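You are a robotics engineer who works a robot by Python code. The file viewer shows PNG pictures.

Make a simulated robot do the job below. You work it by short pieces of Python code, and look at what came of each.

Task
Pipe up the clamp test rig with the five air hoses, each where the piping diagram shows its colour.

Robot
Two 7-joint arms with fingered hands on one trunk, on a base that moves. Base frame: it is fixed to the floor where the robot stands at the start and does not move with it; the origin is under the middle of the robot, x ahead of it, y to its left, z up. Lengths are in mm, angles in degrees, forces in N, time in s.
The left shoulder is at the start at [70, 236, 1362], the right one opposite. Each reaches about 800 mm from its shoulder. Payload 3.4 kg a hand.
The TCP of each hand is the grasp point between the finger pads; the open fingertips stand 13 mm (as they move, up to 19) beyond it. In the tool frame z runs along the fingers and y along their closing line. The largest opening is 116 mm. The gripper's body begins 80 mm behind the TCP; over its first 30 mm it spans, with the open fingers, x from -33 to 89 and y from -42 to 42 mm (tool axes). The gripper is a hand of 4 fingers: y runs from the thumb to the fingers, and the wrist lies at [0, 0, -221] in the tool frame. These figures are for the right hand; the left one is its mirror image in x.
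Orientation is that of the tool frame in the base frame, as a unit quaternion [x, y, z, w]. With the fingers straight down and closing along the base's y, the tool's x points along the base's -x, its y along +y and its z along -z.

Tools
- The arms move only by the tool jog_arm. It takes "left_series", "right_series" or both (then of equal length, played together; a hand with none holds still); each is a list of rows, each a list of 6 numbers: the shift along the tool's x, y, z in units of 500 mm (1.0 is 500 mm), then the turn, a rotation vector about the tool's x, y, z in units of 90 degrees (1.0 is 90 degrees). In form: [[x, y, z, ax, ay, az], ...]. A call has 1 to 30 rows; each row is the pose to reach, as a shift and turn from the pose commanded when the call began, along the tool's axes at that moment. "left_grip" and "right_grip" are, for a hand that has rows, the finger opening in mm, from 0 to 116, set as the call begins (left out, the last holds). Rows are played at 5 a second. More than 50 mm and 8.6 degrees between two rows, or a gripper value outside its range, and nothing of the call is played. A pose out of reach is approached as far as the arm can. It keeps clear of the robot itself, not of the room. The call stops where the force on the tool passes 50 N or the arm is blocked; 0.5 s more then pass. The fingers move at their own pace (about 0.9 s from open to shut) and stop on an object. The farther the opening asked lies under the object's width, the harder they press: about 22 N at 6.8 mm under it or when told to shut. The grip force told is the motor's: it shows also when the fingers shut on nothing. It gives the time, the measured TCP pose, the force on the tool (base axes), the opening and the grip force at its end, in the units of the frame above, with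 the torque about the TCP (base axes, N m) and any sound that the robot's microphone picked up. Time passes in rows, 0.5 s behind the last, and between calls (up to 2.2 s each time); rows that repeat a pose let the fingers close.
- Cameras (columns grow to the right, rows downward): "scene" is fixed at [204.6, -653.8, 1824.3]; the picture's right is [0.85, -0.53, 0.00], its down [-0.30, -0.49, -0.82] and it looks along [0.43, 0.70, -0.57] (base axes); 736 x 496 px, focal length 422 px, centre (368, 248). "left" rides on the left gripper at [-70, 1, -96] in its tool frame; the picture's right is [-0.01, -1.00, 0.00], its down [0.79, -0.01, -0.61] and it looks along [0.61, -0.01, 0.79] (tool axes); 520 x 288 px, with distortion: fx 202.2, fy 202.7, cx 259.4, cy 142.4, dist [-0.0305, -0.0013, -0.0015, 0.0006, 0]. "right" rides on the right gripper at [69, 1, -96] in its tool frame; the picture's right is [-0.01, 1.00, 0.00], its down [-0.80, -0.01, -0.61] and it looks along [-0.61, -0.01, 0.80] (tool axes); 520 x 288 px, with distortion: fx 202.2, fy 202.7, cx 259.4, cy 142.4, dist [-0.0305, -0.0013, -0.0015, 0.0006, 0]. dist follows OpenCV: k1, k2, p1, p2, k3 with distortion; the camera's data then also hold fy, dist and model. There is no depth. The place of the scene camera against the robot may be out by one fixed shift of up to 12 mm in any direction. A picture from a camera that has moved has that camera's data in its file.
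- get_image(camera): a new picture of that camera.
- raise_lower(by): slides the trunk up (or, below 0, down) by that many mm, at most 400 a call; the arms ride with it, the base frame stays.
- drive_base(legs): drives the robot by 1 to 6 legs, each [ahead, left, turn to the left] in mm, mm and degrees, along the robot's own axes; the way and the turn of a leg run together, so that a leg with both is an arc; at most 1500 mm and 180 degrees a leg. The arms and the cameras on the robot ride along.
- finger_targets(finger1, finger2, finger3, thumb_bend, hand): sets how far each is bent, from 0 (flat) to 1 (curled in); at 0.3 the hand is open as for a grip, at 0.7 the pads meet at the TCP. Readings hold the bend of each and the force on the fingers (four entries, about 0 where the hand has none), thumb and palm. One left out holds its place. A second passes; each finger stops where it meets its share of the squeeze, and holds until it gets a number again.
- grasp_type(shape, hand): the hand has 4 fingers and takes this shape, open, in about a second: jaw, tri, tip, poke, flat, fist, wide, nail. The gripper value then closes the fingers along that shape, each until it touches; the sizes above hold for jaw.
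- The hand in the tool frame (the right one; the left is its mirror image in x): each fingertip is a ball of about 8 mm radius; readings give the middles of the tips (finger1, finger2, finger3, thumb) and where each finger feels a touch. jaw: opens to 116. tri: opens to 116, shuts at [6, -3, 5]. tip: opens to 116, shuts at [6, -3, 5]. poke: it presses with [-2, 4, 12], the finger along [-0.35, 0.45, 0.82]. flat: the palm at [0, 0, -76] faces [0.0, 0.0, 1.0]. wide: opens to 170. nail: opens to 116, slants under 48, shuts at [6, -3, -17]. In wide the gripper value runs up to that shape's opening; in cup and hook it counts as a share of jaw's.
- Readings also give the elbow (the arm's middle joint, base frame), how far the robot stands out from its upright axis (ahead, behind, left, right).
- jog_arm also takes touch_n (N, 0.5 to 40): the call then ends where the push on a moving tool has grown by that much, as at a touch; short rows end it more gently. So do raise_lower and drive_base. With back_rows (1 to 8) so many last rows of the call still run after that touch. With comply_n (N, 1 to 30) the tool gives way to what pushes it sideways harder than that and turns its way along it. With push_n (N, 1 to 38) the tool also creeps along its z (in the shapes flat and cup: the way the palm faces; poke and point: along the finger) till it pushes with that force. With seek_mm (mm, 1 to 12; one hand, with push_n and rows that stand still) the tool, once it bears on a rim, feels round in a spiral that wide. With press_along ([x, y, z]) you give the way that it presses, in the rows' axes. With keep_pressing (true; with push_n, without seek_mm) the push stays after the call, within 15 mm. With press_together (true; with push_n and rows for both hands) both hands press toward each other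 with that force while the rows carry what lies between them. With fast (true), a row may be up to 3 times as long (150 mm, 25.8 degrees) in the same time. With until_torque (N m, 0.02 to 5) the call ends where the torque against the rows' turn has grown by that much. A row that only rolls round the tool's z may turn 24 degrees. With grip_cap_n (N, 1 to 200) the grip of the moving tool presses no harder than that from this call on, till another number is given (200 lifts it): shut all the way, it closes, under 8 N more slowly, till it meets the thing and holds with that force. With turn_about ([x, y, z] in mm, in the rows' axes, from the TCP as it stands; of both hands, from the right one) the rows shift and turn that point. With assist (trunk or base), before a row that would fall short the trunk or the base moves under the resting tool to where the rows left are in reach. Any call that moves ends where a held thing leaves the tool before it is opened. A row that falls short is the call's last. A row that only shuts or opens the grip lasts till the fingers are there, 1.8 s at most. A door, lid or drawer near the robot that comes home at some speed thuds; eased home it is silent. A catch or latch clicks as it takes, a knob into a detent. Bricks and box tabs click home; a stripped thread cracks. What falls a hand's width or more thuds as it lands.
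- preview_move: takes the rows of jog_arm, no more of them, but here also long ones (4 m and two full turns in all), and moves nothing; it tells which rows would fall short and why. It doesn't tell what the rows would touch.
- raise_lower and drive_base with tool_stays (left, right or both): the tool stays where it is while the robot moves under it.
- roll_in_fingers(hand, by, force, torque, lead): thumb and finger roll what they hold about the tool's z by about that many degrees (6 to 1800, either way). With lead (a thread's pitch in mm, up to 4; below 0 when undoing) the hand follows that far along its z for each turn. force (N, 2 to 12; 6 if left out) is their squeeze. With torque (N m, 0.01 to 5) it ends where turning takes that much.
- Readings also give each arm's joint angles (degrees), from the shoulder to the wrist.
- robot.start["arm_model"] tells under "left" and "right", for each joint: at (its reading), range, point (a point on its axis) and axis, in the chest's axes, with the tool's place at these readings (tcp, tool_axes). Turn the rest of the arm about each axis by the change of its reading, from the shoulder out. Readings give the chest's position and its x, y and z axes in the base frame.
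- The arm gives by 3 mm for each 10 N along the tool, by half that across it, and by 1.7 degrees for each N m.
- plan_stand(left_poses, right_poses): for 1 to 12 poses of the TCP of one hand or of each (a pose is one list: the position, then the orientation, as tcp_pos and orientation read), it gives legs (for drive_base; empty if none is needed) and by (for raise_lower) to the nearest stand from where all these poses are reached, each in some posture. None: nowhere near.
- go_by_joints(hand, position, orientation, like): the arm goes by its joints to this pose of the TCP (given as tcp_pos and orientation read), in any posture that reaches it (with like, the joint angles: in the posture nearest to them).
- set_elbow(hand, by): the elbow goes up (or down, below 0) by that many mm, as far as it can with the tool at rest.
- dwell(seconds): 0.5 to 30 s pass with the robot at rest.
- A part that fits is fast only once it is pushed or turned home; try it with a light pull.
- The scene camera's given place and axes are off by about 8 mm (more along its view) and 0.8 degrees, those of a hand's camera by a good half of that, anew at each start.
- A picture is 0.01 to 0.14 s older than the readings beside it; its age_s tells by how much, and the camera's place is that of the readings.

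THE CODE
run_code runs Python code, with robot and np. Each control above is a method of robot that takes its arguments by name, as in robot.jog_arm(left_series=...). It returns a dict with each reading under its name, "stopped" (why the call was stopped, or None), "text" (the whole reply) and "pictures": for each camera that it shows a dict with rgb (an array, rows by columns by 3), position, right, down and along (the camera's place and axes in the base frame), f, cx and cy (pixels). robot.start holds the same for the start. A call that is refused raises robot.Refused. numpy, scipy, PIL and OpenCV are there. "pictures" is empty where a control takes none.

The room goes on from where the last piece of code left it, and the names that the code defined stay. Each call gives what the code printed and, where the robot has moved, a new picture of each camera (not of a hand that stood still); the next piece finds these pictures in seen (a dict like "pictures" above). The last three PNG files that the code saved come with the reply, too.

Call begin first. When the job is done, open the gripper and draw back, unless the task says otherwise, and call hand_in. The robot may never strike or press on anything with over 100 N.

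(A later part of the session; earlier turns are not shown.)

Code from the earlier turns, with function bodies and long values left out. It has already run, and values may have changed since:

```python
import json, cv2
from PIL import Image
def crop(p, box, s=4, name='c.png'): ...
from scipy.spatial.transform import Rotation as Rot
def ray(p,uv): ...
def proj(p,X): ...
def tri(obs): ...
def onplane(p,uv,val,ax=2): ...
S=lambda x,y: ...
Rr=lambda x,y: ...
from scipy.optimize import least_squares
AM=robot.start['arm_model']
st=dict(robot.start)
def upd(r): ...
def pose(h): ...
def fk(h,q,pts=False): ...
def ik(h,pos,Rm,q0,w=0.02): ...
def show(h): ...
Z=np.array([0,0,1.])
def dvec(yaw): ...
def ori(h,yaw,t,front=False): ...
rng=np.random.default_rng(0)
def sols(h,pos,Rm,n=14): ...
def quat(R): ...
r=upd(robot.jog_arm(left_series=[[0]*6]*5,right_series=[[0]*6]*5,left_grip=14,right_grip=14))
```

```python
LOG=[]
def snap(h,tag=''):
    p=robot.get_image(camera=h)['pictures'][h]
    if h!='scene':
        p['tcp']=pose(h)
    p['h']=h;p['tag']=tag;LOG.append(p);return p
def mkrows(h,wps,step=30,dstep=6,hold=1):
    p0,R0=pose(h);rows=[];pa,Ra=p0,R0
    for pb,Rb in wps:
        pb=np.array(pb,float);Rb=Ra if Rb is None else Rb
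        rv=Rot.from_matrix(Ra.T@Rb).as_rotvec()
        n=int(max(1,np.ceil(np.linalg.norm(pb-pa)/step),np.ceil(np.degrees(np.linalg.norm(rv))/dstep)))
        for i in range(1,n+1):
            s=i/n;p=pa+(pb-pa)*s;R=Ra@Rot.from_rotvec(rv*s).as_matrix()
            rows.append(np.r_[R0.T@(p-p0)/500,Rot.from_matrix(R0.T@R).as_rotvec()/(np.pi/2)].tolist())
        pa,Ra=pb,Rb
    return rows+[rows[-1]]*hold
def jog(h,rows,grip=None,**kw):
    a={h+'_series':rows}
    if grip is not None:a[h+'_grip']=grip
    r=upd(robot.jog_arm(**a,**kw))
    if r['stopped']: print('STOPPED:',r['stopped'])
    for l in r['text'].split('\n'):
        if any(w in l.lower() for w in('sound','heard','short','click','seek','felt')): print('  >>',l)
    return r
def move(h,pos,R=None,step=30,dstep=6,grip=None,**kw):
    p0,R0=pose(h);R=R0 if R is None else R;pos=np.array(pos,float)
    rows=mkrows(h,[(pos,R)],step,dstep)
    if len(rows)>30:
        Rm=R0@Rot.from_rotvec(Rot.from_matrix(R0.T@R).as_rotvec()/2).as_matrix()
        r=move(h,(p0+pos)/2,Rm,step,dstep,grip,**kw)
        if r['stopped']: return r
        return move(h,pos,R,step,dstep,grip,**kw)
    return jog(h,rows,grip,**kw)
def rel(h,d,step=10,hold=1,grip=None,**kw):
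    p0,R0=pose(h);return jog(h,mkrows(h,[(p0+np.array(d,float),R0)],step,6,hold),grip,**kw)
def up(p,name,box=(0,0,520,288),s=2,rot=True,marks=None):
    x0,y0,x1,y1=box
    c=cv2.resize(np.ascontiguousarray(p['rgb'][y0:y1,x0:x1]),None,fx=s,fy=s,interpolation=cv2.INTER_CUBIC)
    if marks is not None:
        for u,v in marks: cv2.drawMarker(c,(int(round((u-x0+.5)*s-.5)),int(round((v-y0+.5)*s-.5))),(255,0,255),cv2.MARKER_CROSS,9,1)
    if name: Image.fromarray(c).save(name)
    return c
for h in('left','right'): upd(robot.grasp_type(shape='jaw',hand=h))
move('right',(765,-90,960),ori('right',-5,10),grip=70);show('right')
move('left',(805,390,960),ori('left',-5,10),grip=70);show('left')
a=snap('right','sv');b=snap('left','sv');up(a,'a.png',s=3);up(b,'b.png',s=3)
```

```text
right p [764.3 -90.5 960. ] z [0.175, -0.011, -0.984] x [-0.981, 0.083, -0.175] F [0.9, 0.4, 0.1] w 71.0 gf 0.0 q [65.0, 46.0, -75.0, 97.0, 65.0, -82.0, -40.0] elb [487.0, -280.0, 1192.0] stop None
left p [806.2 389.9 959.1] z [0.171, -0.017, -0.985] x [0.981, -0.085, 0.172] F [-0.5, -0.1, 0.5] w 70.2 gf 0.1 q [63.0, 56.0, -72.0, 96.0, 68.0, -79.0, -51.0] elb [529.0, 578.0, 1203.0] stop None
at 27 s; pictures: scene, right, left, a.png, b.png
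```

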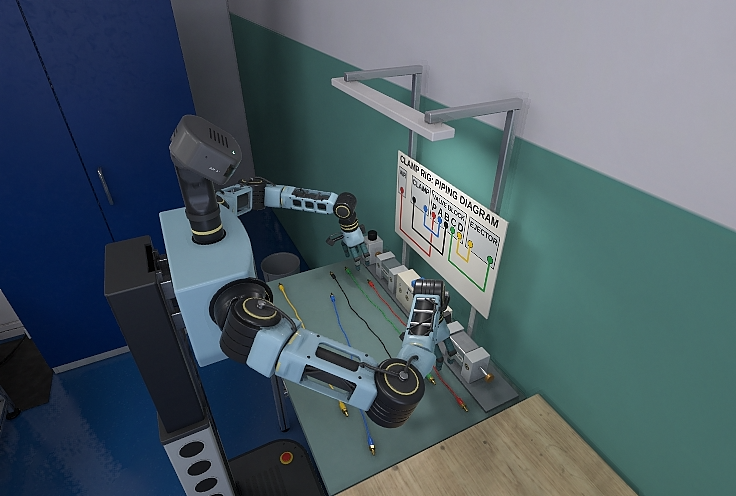

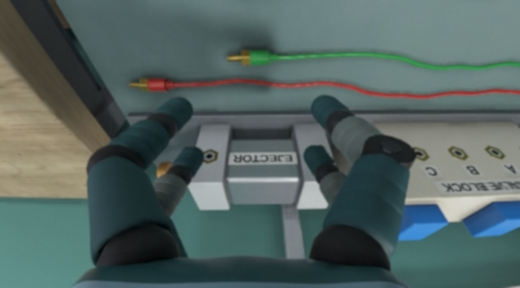

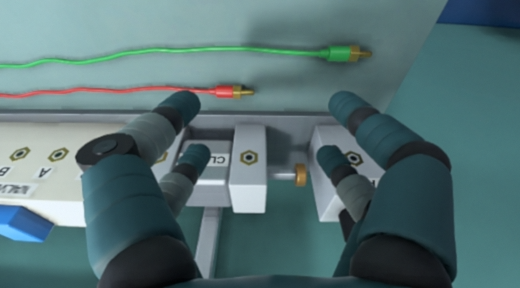

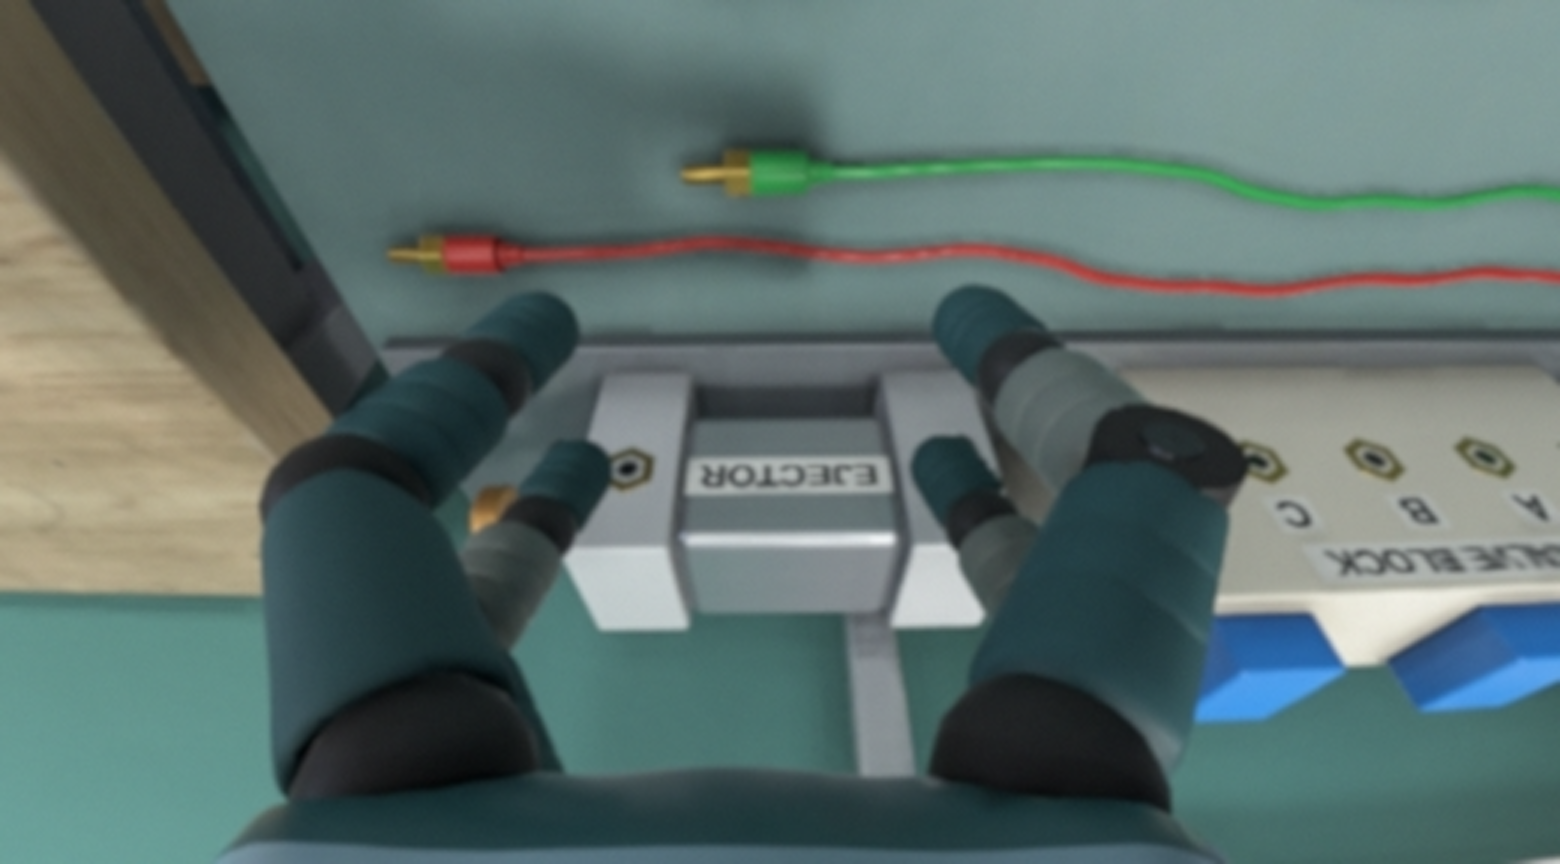

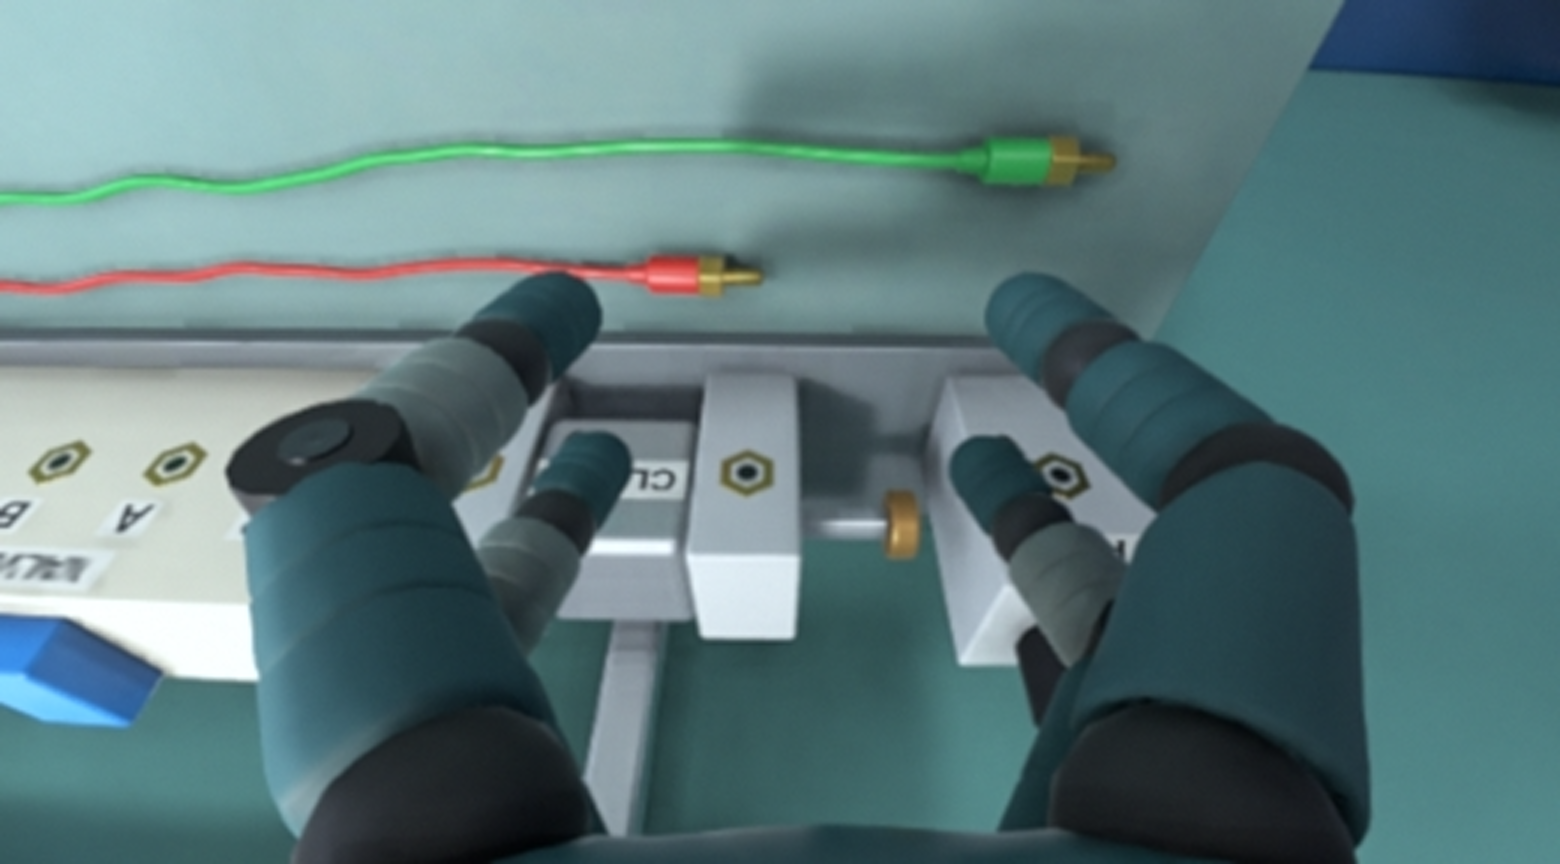

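```python
def fp(y,d,z):  # point d before the rig face at face-y
    return np.array([843+0.0875*y,y,z])-dvec(-5)*d
SV={'right':[a],'left':[b]}
def view(h,y,d,z,yaw,t):
    r=move(h,fp(y,d,z),ori(h,yaw,t),step=35,dstep=7,grip=100)
    if r['stopped']: raise Exception('stop')
    p=snap(h,'sv');SV[h].append(p);return p
view('left',470,90,950,-5,15)
for v in [(-140,70,930,-5,15),(-50,80,930,-30,10),(-50,110,1000,15,0),(30,70,925,-5,20),(110,70,930,-5,5),(110,130,950,20,25),(190,70,930,-5,10),(190,100,980,-30,15),(100,110,960,-5,35)]:
    view('right',*v)
view('right',-80,120,1000,-5,10)
for v in [(490,70,930,-5,15),(400,80,930,20,10),(400,110,1000,-25,0),(330,70,925,-5,20),(250,70,930,-5,5),(250,130,950,-30,25),(160,70,930,-5,10),(160,100,980,20,15),(110,90,940,-15,15),(300,110,960,-5,35)]:
    view('left',*v)
def sheet(ps,name,cols=3):
    ims=[p['rgb'] if isinstance(p,dict) else p for p in ps]
    while len(ims)%cols: ims.append(np.zeros_like(ims[0]))
    Image.fromarray(np.vstack([np.hstack(ims[i:i+cols]) for i in range(0,len(ims),cols)])).save(name)
sheet(SV['right'],'a.png');sheet(SV['left'],'b.png');show('right');show('left')
```

```text
right p [ 714.4  -71.4 1000.3] z [0.173, -0.009, -0.985] x [-0.981, 0.083, -0.173] F [0.6, 0.2, -0.8] w 100.1 gf 0.0 q [71.0, 52.0, -79.0, 112.0, 70.0, -86.0, -30.0] elb [475.0, -297.0, 1217.0] stop None
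left p [760.8 309.4 959.7] z [0.569, -0.049, -0.821] x [0.818, -0.07, 0.571] F [-0.4, -0.5, 0.0] w 100.2 gf 0.0 q [57.0, 60.0, -81.0, 125.0, 32.0, -70.0, -17.0] elb [502.0, 591.0, 1189.0] stop None
at 61 s; pictures: scene, right, left, a.png, b.png
```

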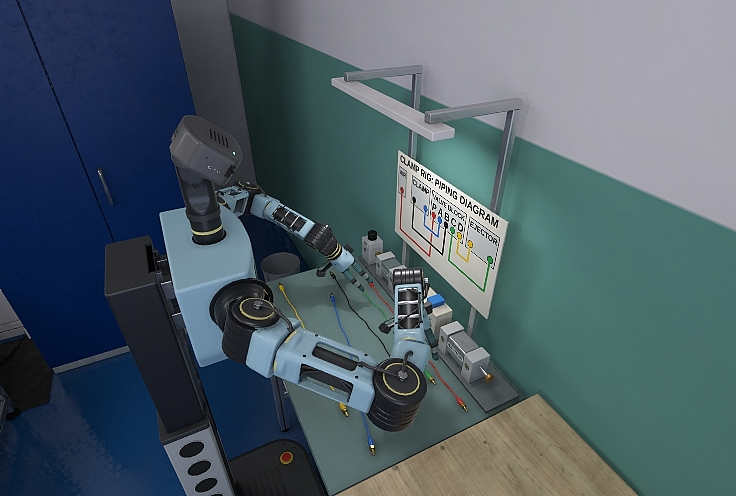

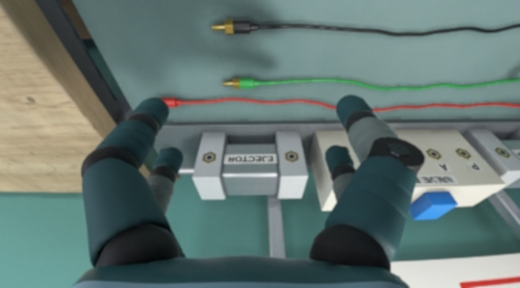

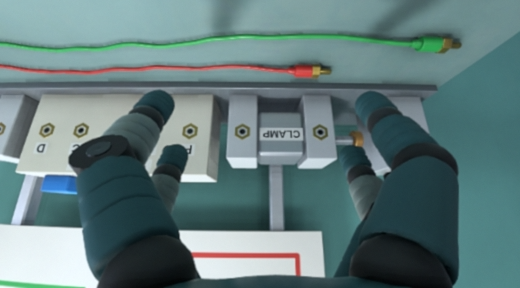

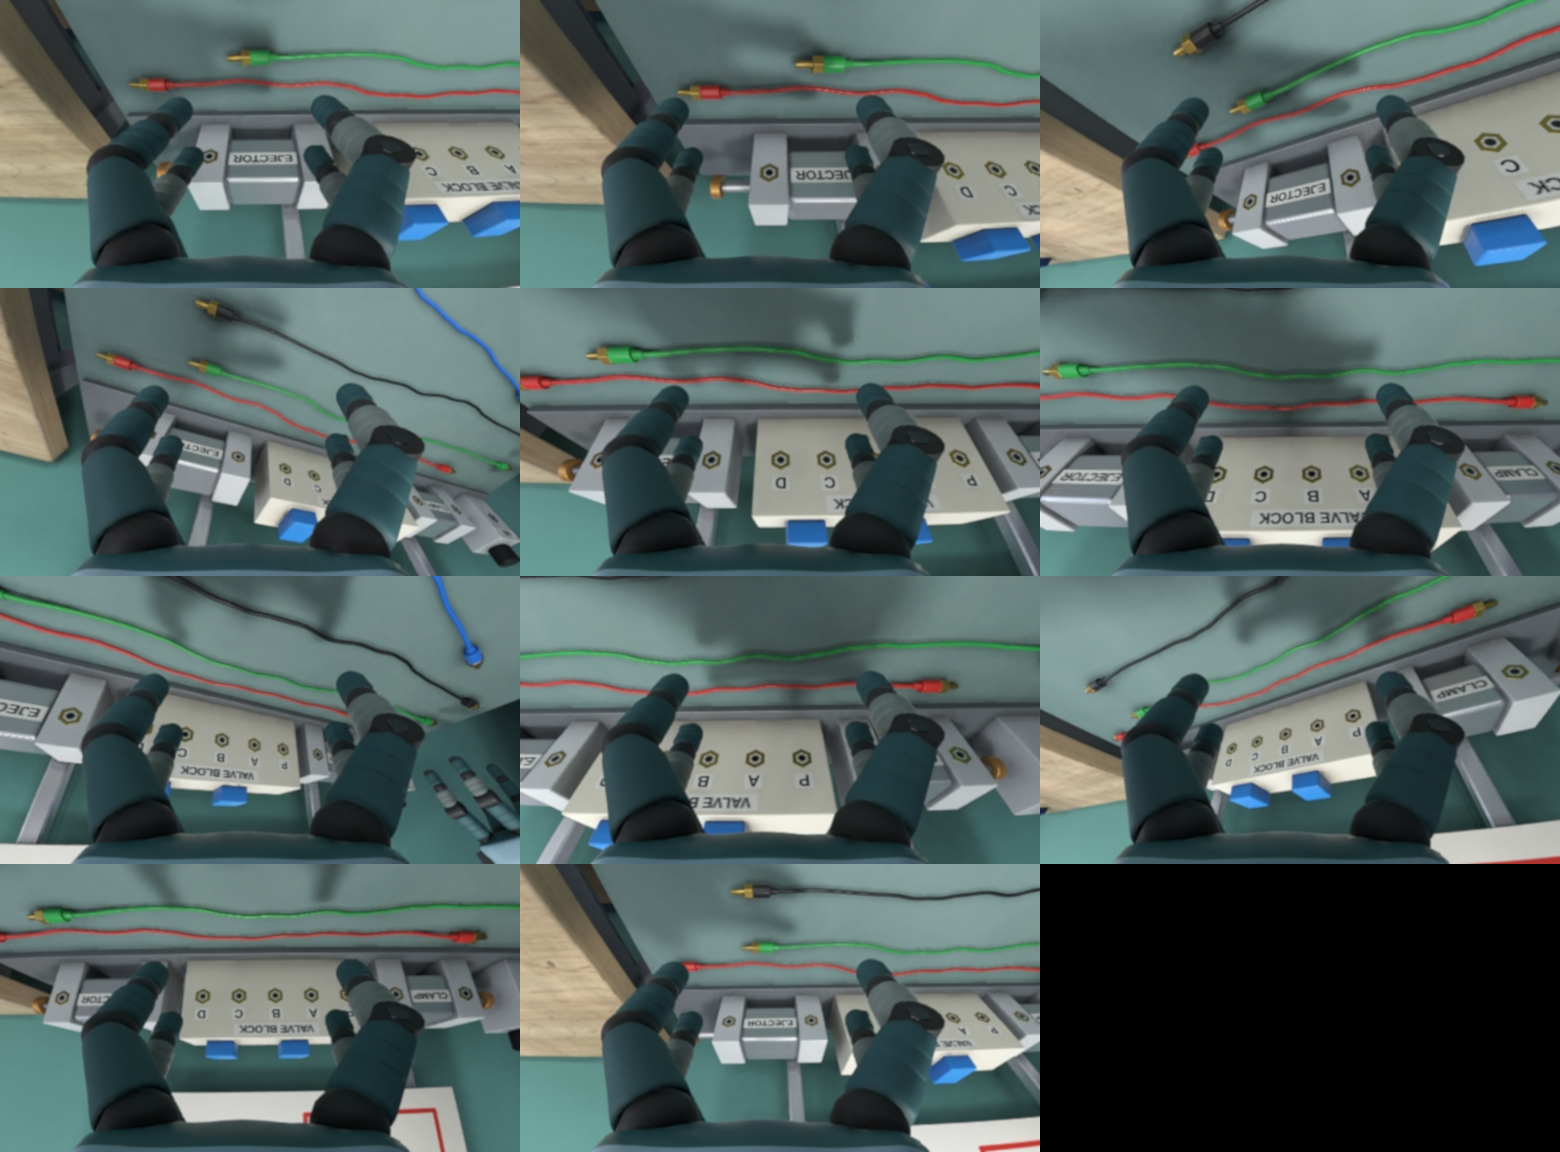

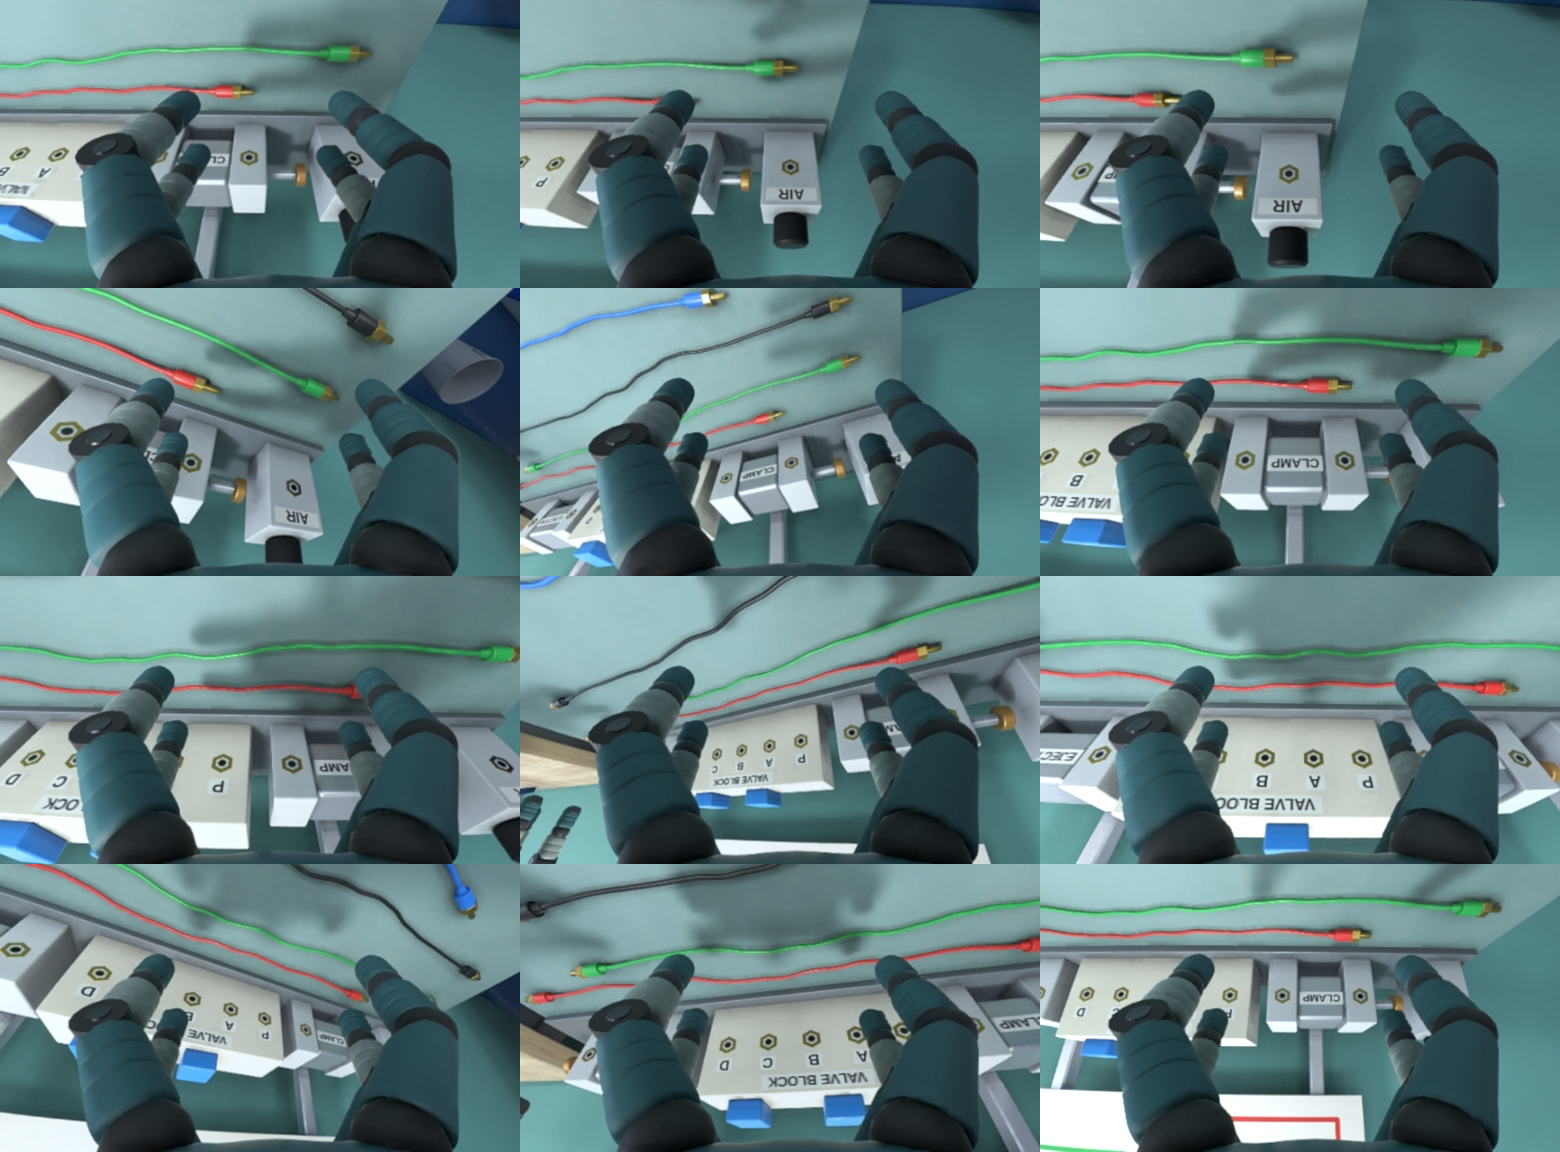

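```python
Rv,Lv=SV['right'],SV['left']
def sh(lst,x,y):
    i=(y//288)*3+x//520;return lst[i],(x%520,y%288)
init={'EJR':[sh(Rv,769,173),sh(Rv,1251,201),sh(Rv,729,1021),sh(Rv,62,997)],
'EJL':[sh(Rv,1351,177),sh(Rv,238,457),sh(Rv,711,460),sh(Rv,70,715),sh(Rv,811,1020)],
'D':[sh(Rv,958,170),sh(Rv,781,460),sh(Rv,202,996),sh(Rv,286,468)],
'C':[sh(Rv,1491,142),sh(Rv,826,459),sh(Rv,1263,473),sh(Rv,239,995)],
'B':[sh(Rv,1311,473),sh(Rv,709,759),sh(Rv,275,995),sh(Rv,222,740)],
'A':[sh(Rv,1358,472),sh(Rv,755,759),sh(Rv,312,995),sh(Rv,1317,725)],
'P':[sh(Rv,801,758),sh(Rv,960,458),sh(Rv,1354,716),sh(Rv,283,749)],
'CLR':[sh(Lv,1245,460),sh(Lv,292,764),sh(Lv,1282,996),sh(Lv,67,432)],
'CLL':[sh(Lv,1345,460),sh(Lv,249,157),sh(Lv,1360,996),sh(Lv,191,463)],
'AIR':[sh(Lv,790,167),sh(Lv,1289,174),sh(Lv,293,488),sh(Lv,502,764)]}
P0={}
for k,o in init.items():
    P0[k],e=tri(o);print(k,P0[k],e)
U=dvec(-5);V=np.cross(Z,U)
def rect(p,c,a,b,half=20,res=0.25):
    n=int(half/res);g=np.arange(-n,n+1)*res
    A,B=np.meshgrid(g,g);X=c+A[...,None]*a+B[...,None]*b
    uv=proj(p,X.reshape(-1,3)).reshape(len(g),len(g),2).astype(np.float32)
    return cv2.remap(p['rgb'],uv[...,0],uv[...,1],cv2.INTER_CUBIC)
ims=[rect(p,P0[k],-V,-Z) for k in P0 for p,uv in init[k][:2]]
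sheet(ims,'a.png',8)
```

```text
EJR [ 839.5 -150.2  909.6] [0.8 2.6 1.  3.3]
EJL [850.7 -36.5 908.2] [3.6 1.6 1.4 3.6 1.4]
D [852.4  31.4 911.6] [1.5 0.2 2.3 0.8]
C [860.4  74.3 908.1] [2.8 0.6 1.6 3.4]
B [862.1 120.8 911. ] [2.8 1.9 2.1 1.4]
A [865.5 164.1 910.5] [2.9 2.3 2.6 1.8]
P [872.  209.1 909. ] [0.8 1.1 1.1 1.3]
CLR [871.2 280.2 914.2] [0.8 0.4 0.8 0.2]
CLL [881.7 373.2 912.7] [0.9 0.6 0.7 0.7]
AIR [894.1 481.8 912.4] [0.3 1.6 1.5 1.4]
at 61 s; pictures: a.png
```

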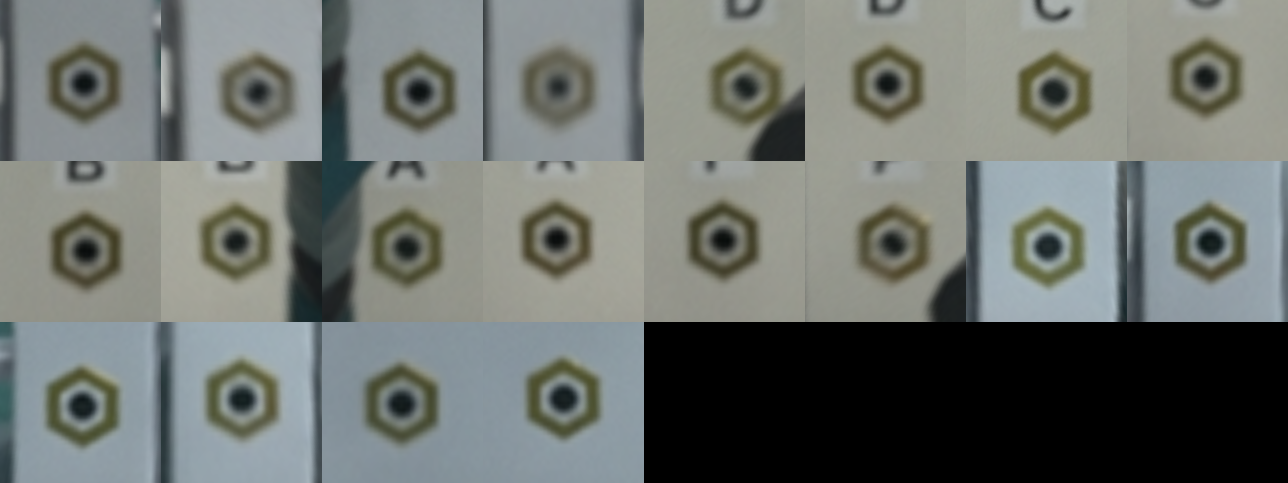

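```python
g=np.arange(-48,49)*0.25;A_,B_=np.meshgrid(g,g)
hexd=np.max([np.abs(A_*np.cos(a)+B_*np.sin(a)) for a in np.radians([0,60,120])],0)
T=np.ones_like(A_);T[(hexd<9)&(hexd>5.8)]=0.35;T[np.hypot(A_,B_)<3.6]=0.1
T=cv2.GaussianBlur(T.astype(np.float32),(0,0),3)
def findport(p,X,half=22):
    uv=proj(p,X)[0]
    if not(12<uv[0]<508 and 12<uv[1]<276): return None,0
    im=rect(p,X,-V,-Z,half)[...,2].astype(np.float32)
    m=cv2.matchTemplate(im,T,cv2.TM_CCOEFF_NORMED);_,s,_,(i,j)=cv2.minMaxLoc(m)
    c=(m.shape[0]-1)/2
    return proj(p,X-V*(i-c)*.25-Z*(j-c)*.25)[0],s
OBS=[]
for h in SV:
    for p in SV[h]:
        for k in P0:
            uv,s=findport(p,P0[k])
            if s>0.85: OBS.append((h,p,k,uv,s))
print(len(OBS))
CAL={'left':np.zeros(6),'right':np.zeros(6)}
def cal(p,c=None):
    h=p['h'];c=CAL[h] if c is None else c
    tp,R=p['tcp'];dR=R@Rot.from_rotvec(np.radians(c[3:6])).as_matrix()@R.T
    q=dict(p);q['position']=p['position']+R@c[:3]
    for k in('right','down','along'):
        v=dR@p[k];q[k]=v/np.linalg.norm(v)
    return q
names=list(P0)
def res(x,obs,Xs=None):
    cs={'left':x[:6],'right':x[6:12]};X=x[12:].reshape(-1,3);out=[];cc={}
    for h,p,k,uv,s in obs:
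        if id(p) not in cc: cc[id(p)]=cal(p,cs[h])
        out.append(proj(cc[id(p)],X[names.index(k)])[0]-uv)
    return np.r_[np.ravel(out),x[:12]/np.tile([8,8,8,1.5,1.5,1.5],2)]
x0=np.r_[np.zeros(12),np.ravel([P0[k] for k in names])]
s=least_squares(res,x0,args=(OBS,),loss='soft_l1',f_scale=0.6)
print(np.round(s.x[:12],2).tolist());print('rms',np.sqrt(np.mean(s.fun[:-12]**2)),np.abs(s.fun).max())
PORT={k:s.x[12:].reshape(-1,3)[i] for i,k in enumerate(names)}
for k in names: print(k,PORT[k],round(PORT[k]@U,1),round(PORT[k]@V,1),sum(o[2]==k for o in OBS))
print(np.sqrt(np.diag(np.linalg.inv(s.jac.T@s.jac)))[:18]*0.5)
e=s.fun[:-12].reshape(-1,2)
for h in SV:
    for p in SV[h]: print(h,np.array([e[i] for i,o in enumerate(OBS) if o[1] is p]).mean(0),end='; ')
```

```text
79
[1.09, 3.22, -0.34, 0.08, 0.06, 0.24, 5.91, 3.61, -7.3, -0.2, -0.14, 0.16]
rms 0.4971204251288534 1.7582419249856684
EJR [ 834.2 -147.   913.8] 843.9 -73.8 5
EJL [845.3 -33.5 913.1] 845.0 40.3 7
D [851.2  34.6 913.3] 845.0 108.6 8
C [855.1  79.3 913.4] 844.9 153.5 10
B [859.5 123.7 913.4] 845.5 198.1 12
A [864.  168.5 913.3] 846.1 243.2 11
P [868.4 213.8 913.1] 846.4 288.7 11
CLR [874.5 275.9 912.8] 847.1 351.1 6
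CLL [882.3 369.1 913.7] 846.7 444.6 5
AIR [895.3 477.9 912.4] 850.2 554.2 4
[0.7 0.9 0.9 0.1 0.2 0.1 0.7 0.7 0.9 0.1 0.2 0.1 0.7 0.8 1.  0.7 0.7 0.9]
right [ 0.5 -0.4]; right [-0.4  0. ]; right [0.7 0.2]; right [-0.2 -0.4]; right [-0.3  0.2]; right [0.4 0.2]; right [0.3 0.5]; right [-0. -1.]; right [-0.4  0.7]; right [-0.1 -0.3]; right [-0.1 -0.1]; left [ 0.4 -0.3]; left [-0.4 -0.2]; left [-0.3 -1.5]; left [0.7 0.5]; left [0.8 0.2]; left [0.6 0.9]; left [0.  0.3]; left [0.5 0.1]; left [-0.4 -0.1]; left [-0.   0.4]; left [-0.  -0.5]; left [-0.4 -0.3];
at 61 s; pictures: none, as the robot has not moved
```

```python
CAL={'left':s.x[:6].copy(),'right':s.x[6:12].copy()}
YAW=-5.35;U=dvec(YAW);V=np.cross(Z,U)
def tips(h):
    p,R=pose(h);return p+np.array(st[h+'_fingertips'])@R.T
def ball(p,X,r,n=24):
    d=X-p['position'];d/=np.linalg.norm(d);a=np.cross(d,p['right']);a/=np.linalg.norm(a);b=np.cross(d,a)
    t=np.linspace(0,2*np.pi,n,endpoint=False)[:,None]
    return proj(p,X+r*(np.cos(t)*a+np.sin(t)*b))
ims=[]
for h in('right','left'):
    p=cal(snap(h));ims.append(up(p,None,(110,70,420,200),5,marks=np.vstack([ball(p,X,8,10) for X in tips(h)])))
sheet(ims,'a.png',1)
pl={'redR':[sh(Rv,157,85),sh(Rv,711,92),sh(Rv,122,362)],'grnR':[sh(Rv,260,58),sh(Rv,835,64),sh(Rv,1256,101),sh(Rv,210,368),sh(Rv,621,355),sh(Rv,57,916)],
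'blkR':[sh(Rv,1213,32),sh(Rv,224,314),sh(Rv,763,892)],'redL':[sh(Lv,224,92),sh(Lv,1146,100),sh(Lv,185,379),sh(Lv,1319,386),sh(Lv,1344,935)],
'grnL':[sh(Lv,339,54),sh(Lv,765,68),sh(Lv,1251,58),sh(Lv,1465,347),sh(Lv,834,364)],'blkL':[sh(Lv,363,322),sh(Lv,819,309),sh(Lv,467,970)]}
for k,o in pl.items(): print(k,*tri([(cal(p),uv) for p,uv in o]))
```

```text
redR [ 777.1 -195.8  858.5] [1.  0.6 0.4]
grnR [758.9 -85.4 859.5] [1.2 2.1 0.4 3.5 0.7 1.2]
blkR [697.7 -81.  845.7] [1.  1.3 1.3]
redL [837.4 347.8 861. ] [1.3 1.5 0.8 1.1 1.3]
grnL [806.7 459.3 859.3] [0.9 1.7 1.7 1.2 1.9]
blkL [744.5 461.8 856.3] [1.5 1.  0.7]
at 61 s; pictures: a.png
```

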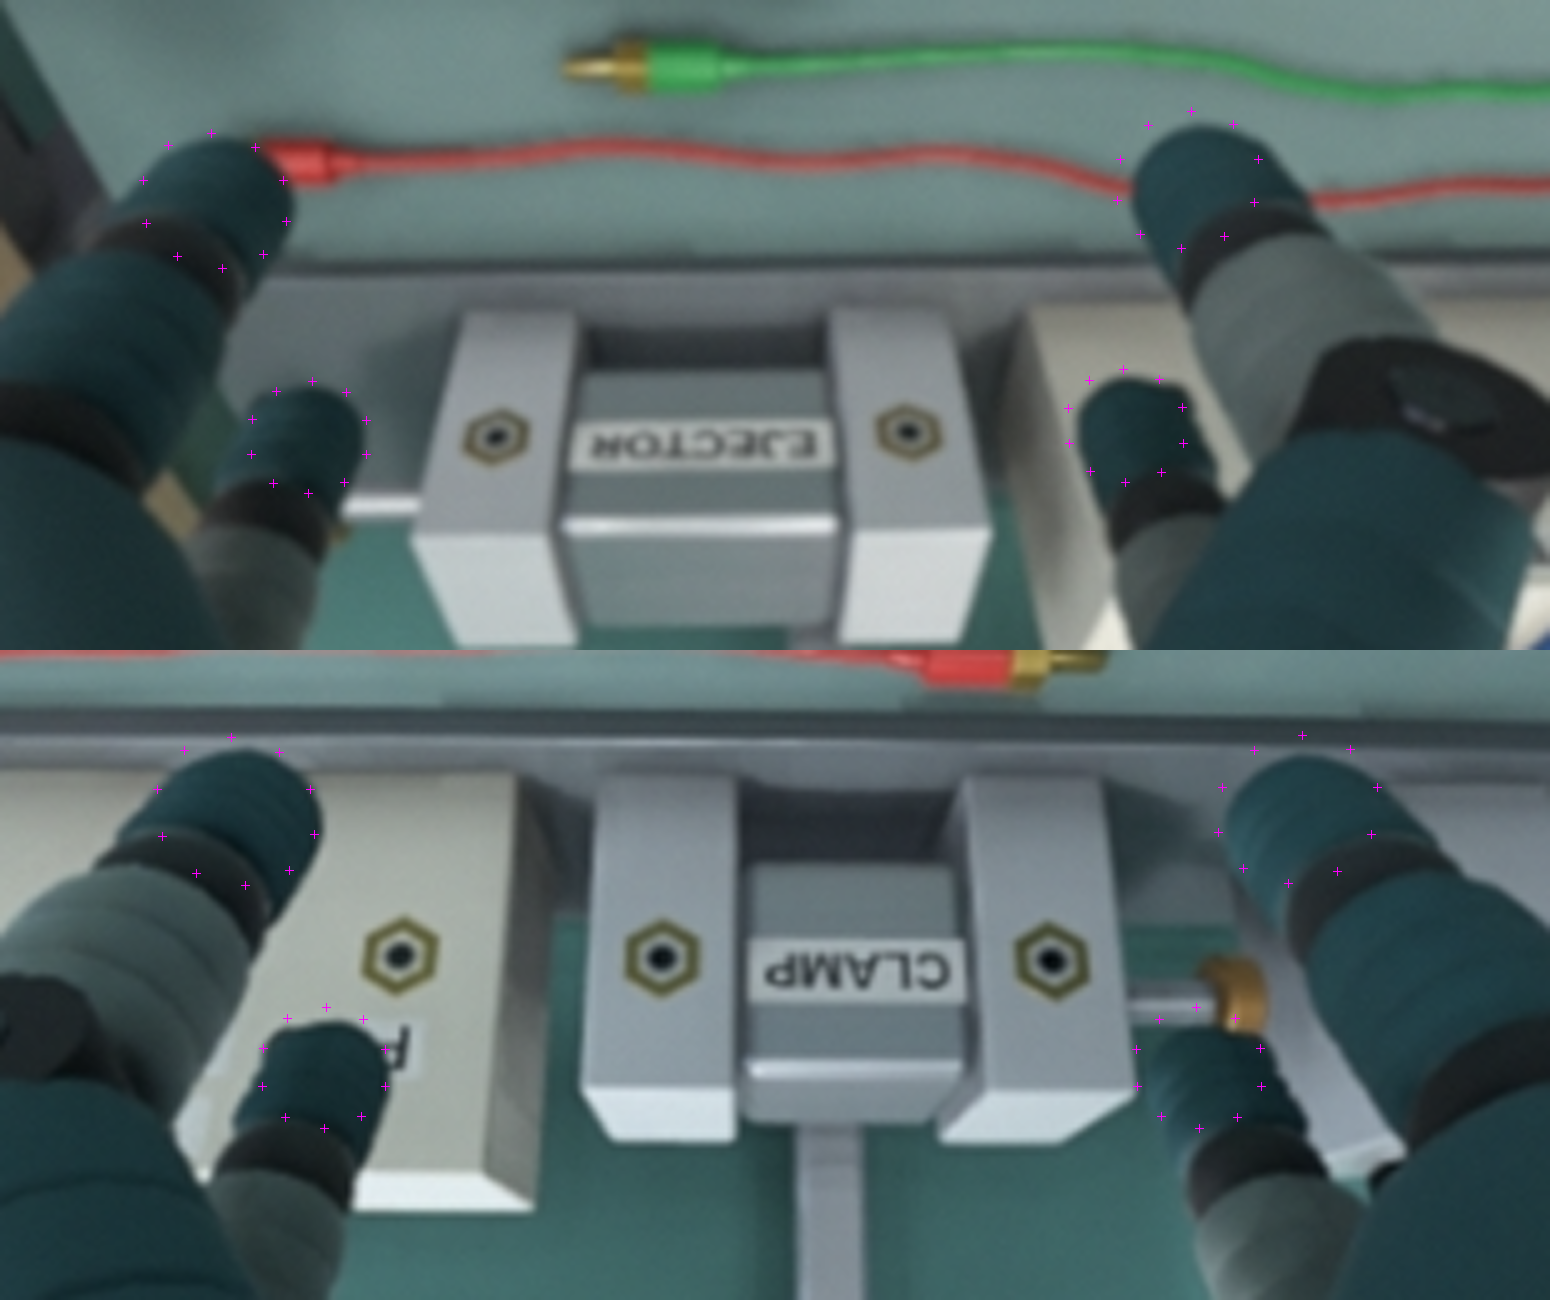

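```python
def uvz(u,v,z): return U*u+V*v+Z*z
def toU(p): return np.array([p@U,p@V,p[2]])
def grid(im,half,res,stepmm=10):
    im=im.copy();n=im.shape[0]//2
    for k in np.arange(-int(half/stepmm),int(half/stepmm)+1):
        i=int(round(n+k*stepmm/res))
        for l in np.arange(-int(half/stepmm),int(half/stepmm)+1):
            j=int(round(n+l*stepmm/res));cv2.circle(im,(i,j),2 if k or l else 4,(255,0,255),-1)
    return im
ims=[]
for p,c in [(Lv[1],(806.7,459.3,858.5)),(Lv[2],(806.7,459.3,858.5)),(Lv[0],(837.4,347.8,858.5)),(Rv[0],(758.9,-85.4,858.5)),(Rv[1],(758.9,-85.4,858.5)),(Rv[1],(777.1,-195.8,858.5))]:
    ims.append(grid(rect(cal(p),np.array(c),-V,-U,40,0.16),40,0.16))
sheet(ims,'a.png',3)
```

```text
at 61 s; pictures: a.png
```

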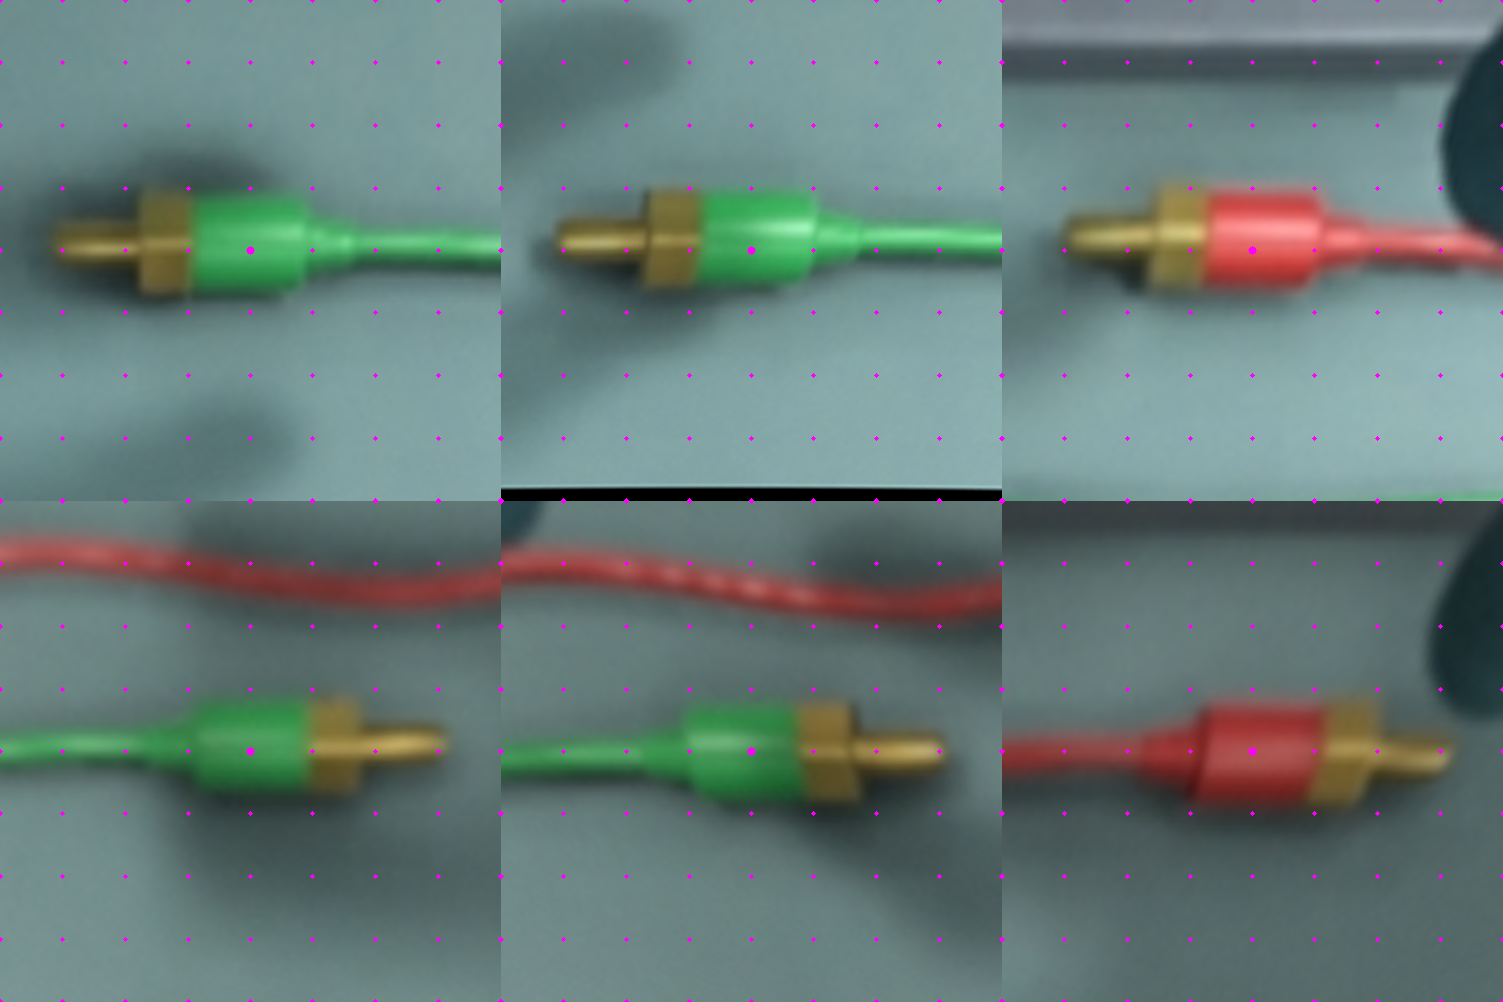

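```python
GP={'left':np.array([19.,0,5]),'right':np.array([-19.,0,5])}
def gpos(h):
    p,R=pose(h);return p+R@GP[h]
def gmove(h,g,R=None,**kw):
    R=pose(h)[1] if R is None else R
    return move(h,np.array(g,float)-R@GP[h],R,**kw)
def axisv(yaw,pitch=0): return dvec(yaw)*np.cos(np.radians(pitch))+Z*np.sin(np.radians(pitch))
def circ(c,a,s,r,n=16):
    e1=np.cross(a,Z);e1/=np.linalg.norm(e1);e2=np.cross(e1,a);t=np.linspace(0,2*np.pi,n,endpoint=False)[:,None]
    return c+a*s+r*(np.cos(t)*e1+np.sin(t)*e2)
PARTS=[(17,30.5,2.7,2.3),(9,17,7.4,7.4),(-9,9,7,7),(-17,-9,4.5,3.2)]
def hulls(p,c,a):
    return [cv2.convexHull(proj(p,np.vstack([circ(c,a,s0,r0),circ(c,a,s1,r1)])).astype(np.float32)).reshape(-1,2) for s0,s1,r0,r1 in PARTS]
def overlay(p,c,a,half=40,s=8,extra=None,draw=True):
    u,v=proj(p,c+a*5)[0];x0=int(np.clip(u-half,0,520-2*half));y0=int(np.clip(v-half,0,288-2*half))
    im=up(p,None,(x0,y0,x0+2*half,y0+2*half),s,marks=extra)
    if draw:
        for H in hulls(p,c,a): cv2.polylines(im,[np.round((H-[x0,y0]+.5)*s-.5).astype(np.int32)],True,(255,255,255),1)
    return im
c=np.array([806.7,459.3,858.5])+U*1.2
gmove('left',c+Z*90,ori('left',YAW+90,0),grip=36);show('left')
gmove('left',c+Z*35,ori('left',YAW+90,0));show('left')
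p=cal(snap('left'));up(p,'a.png');Image.fromarray(overlay(p,c,dvec(YAW+90))).save('b.png')
```

```text
left p [804.9 442.  952.2] z [-0.003, -0.003, -1.0] x [0.095, 0.996, -0.003] F [-0.4, 0.1, 0.6] w 36.0 gf 0.0 q [59.0, 54.0, -62.0, 84.0, 72.0, -89.0, 25.0] elb [524.0, 574.0, 1189.0] stop None
left p [806.3 439.  899.9] z [-0.004, 0.004, -1.0] x [0.097, 0.995, 0.004] F [-0.4, -0.2, 0.4] w 36.0 gf 0.0 q [54.0, 50.0, -64.0, 79.0, 69.0, -83.0, 24.0] elb [527.0, 562.0, 1167.0] stop None
at 66 s; pictures: scene, left, a.png, b.png
```

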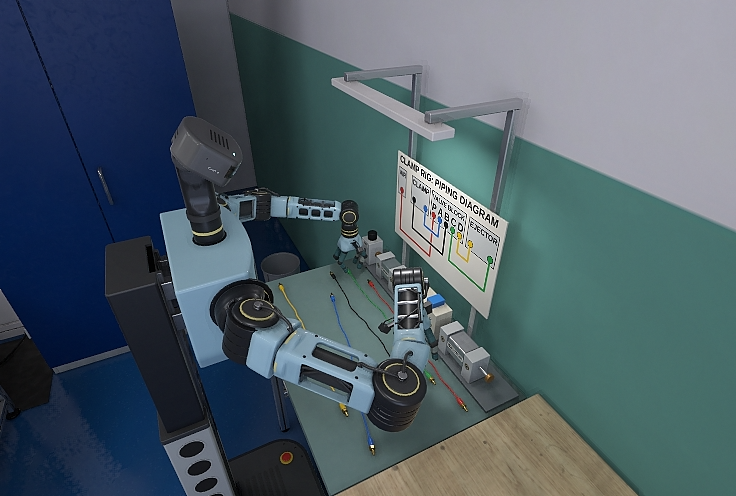

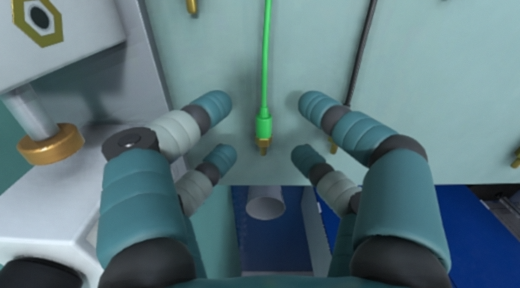

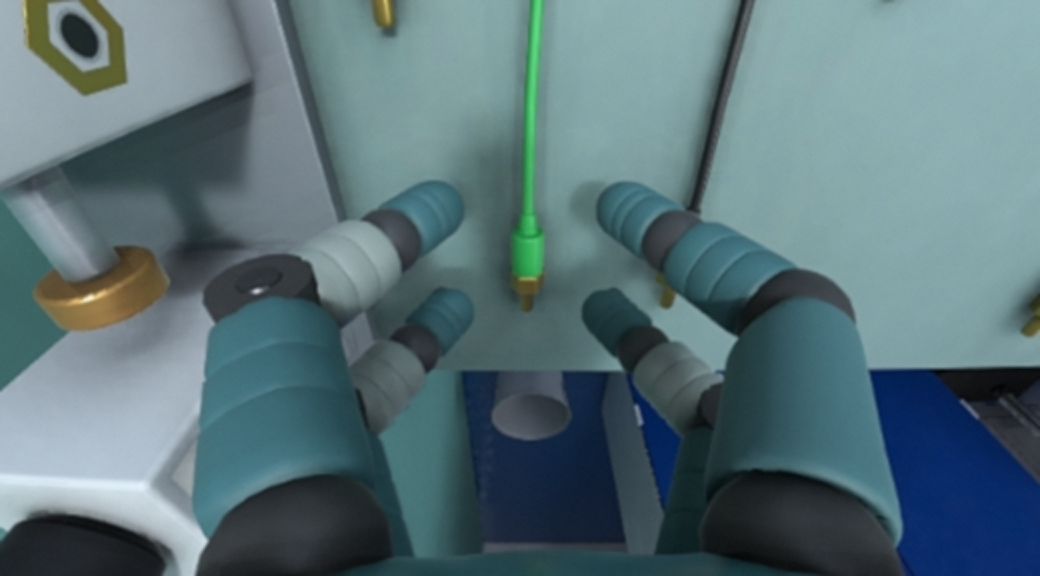

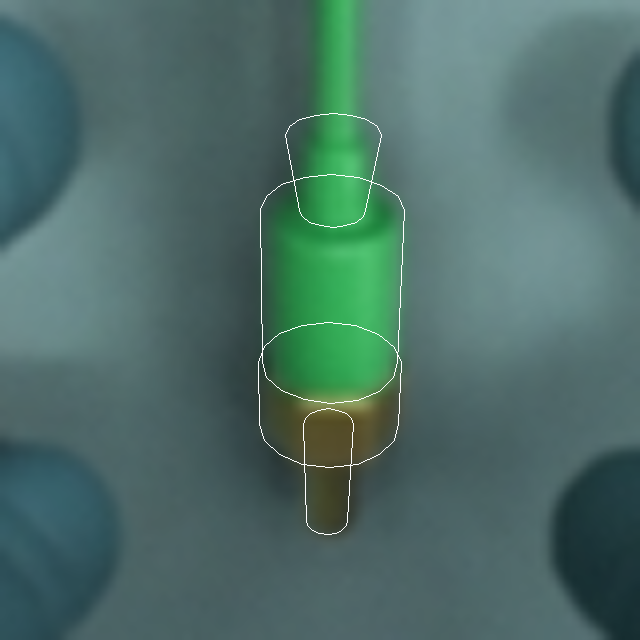

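```python
PARTS=[(17,30.5,2.7,2.3),(9,17,7.2,7.2),(-9,9,6.7,6.7),(-17,-9,3.0,4.2)]
gmove('left',c+Z*12-dvec(YAW+90)*1,ori('left',YAW+90,0),grip=28,step=12);show('left')
r=rel('left',[0,0,-16],step=1.5,touch_n=2.5);show('left');print(gpos('left'),tips('left'),st['left_finger forces'],st['left_fingertips'])
p=cal(snap('left'));Image.fromarray(overlay(p,c,dvec(YAW+90),half=60,s=6)).save('b.png')
```

```text
left p [805.5 440.2 874.1] z [0.006, -0.0, -1.0] x [0.093, 0.996, 0.0] F [-0.2, 0.0, 0.1] w 27.4 gf 0.0 q [54.0, 49.0, -67.0, 76.0, 69.0, -79.0, 23.0] elb [531.0, 560.0, 1168.0] stop None
STOPPED: stopped in row 10 (left hand): the force on the tool changed by as much as was asked; the commanded pose now lies on the row's line, as far along as the tool got
left p [807.2 438.5 863.6] z [0.006, -0.0, -1.0] x [0.093, 0.996, 0.0] F [-0.6, 0.3, -0.6] w 28.0 gf 0.0 q [53.0, 48.0, -67.0, 74.0, 68.0, -78.0, 23.0] elb [531.0, 552.0, 1159.0] stop stopped in row 10 (left hand): the force on the tool changed by as much as was asked; the commanded pose now lies on the row's line, as far along as the tool got
[809.  457.4 858.6] [[827.2 417.9 859.6]
 [831.  455.1 859.2]
 [787.1 459.9 858.2]
 [783.3 421.  858.4]] [0.0, 0.0, 0.0, 0.0, 0.1, 0.0] [[-18.6, 21.8, 4.1], [18.7, 22.1, 4.5], [19.4, -22.0, 5.3], [-19.7, -22.2, 5.1]]
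at 70 s; pictures: scene, left, b.png
```

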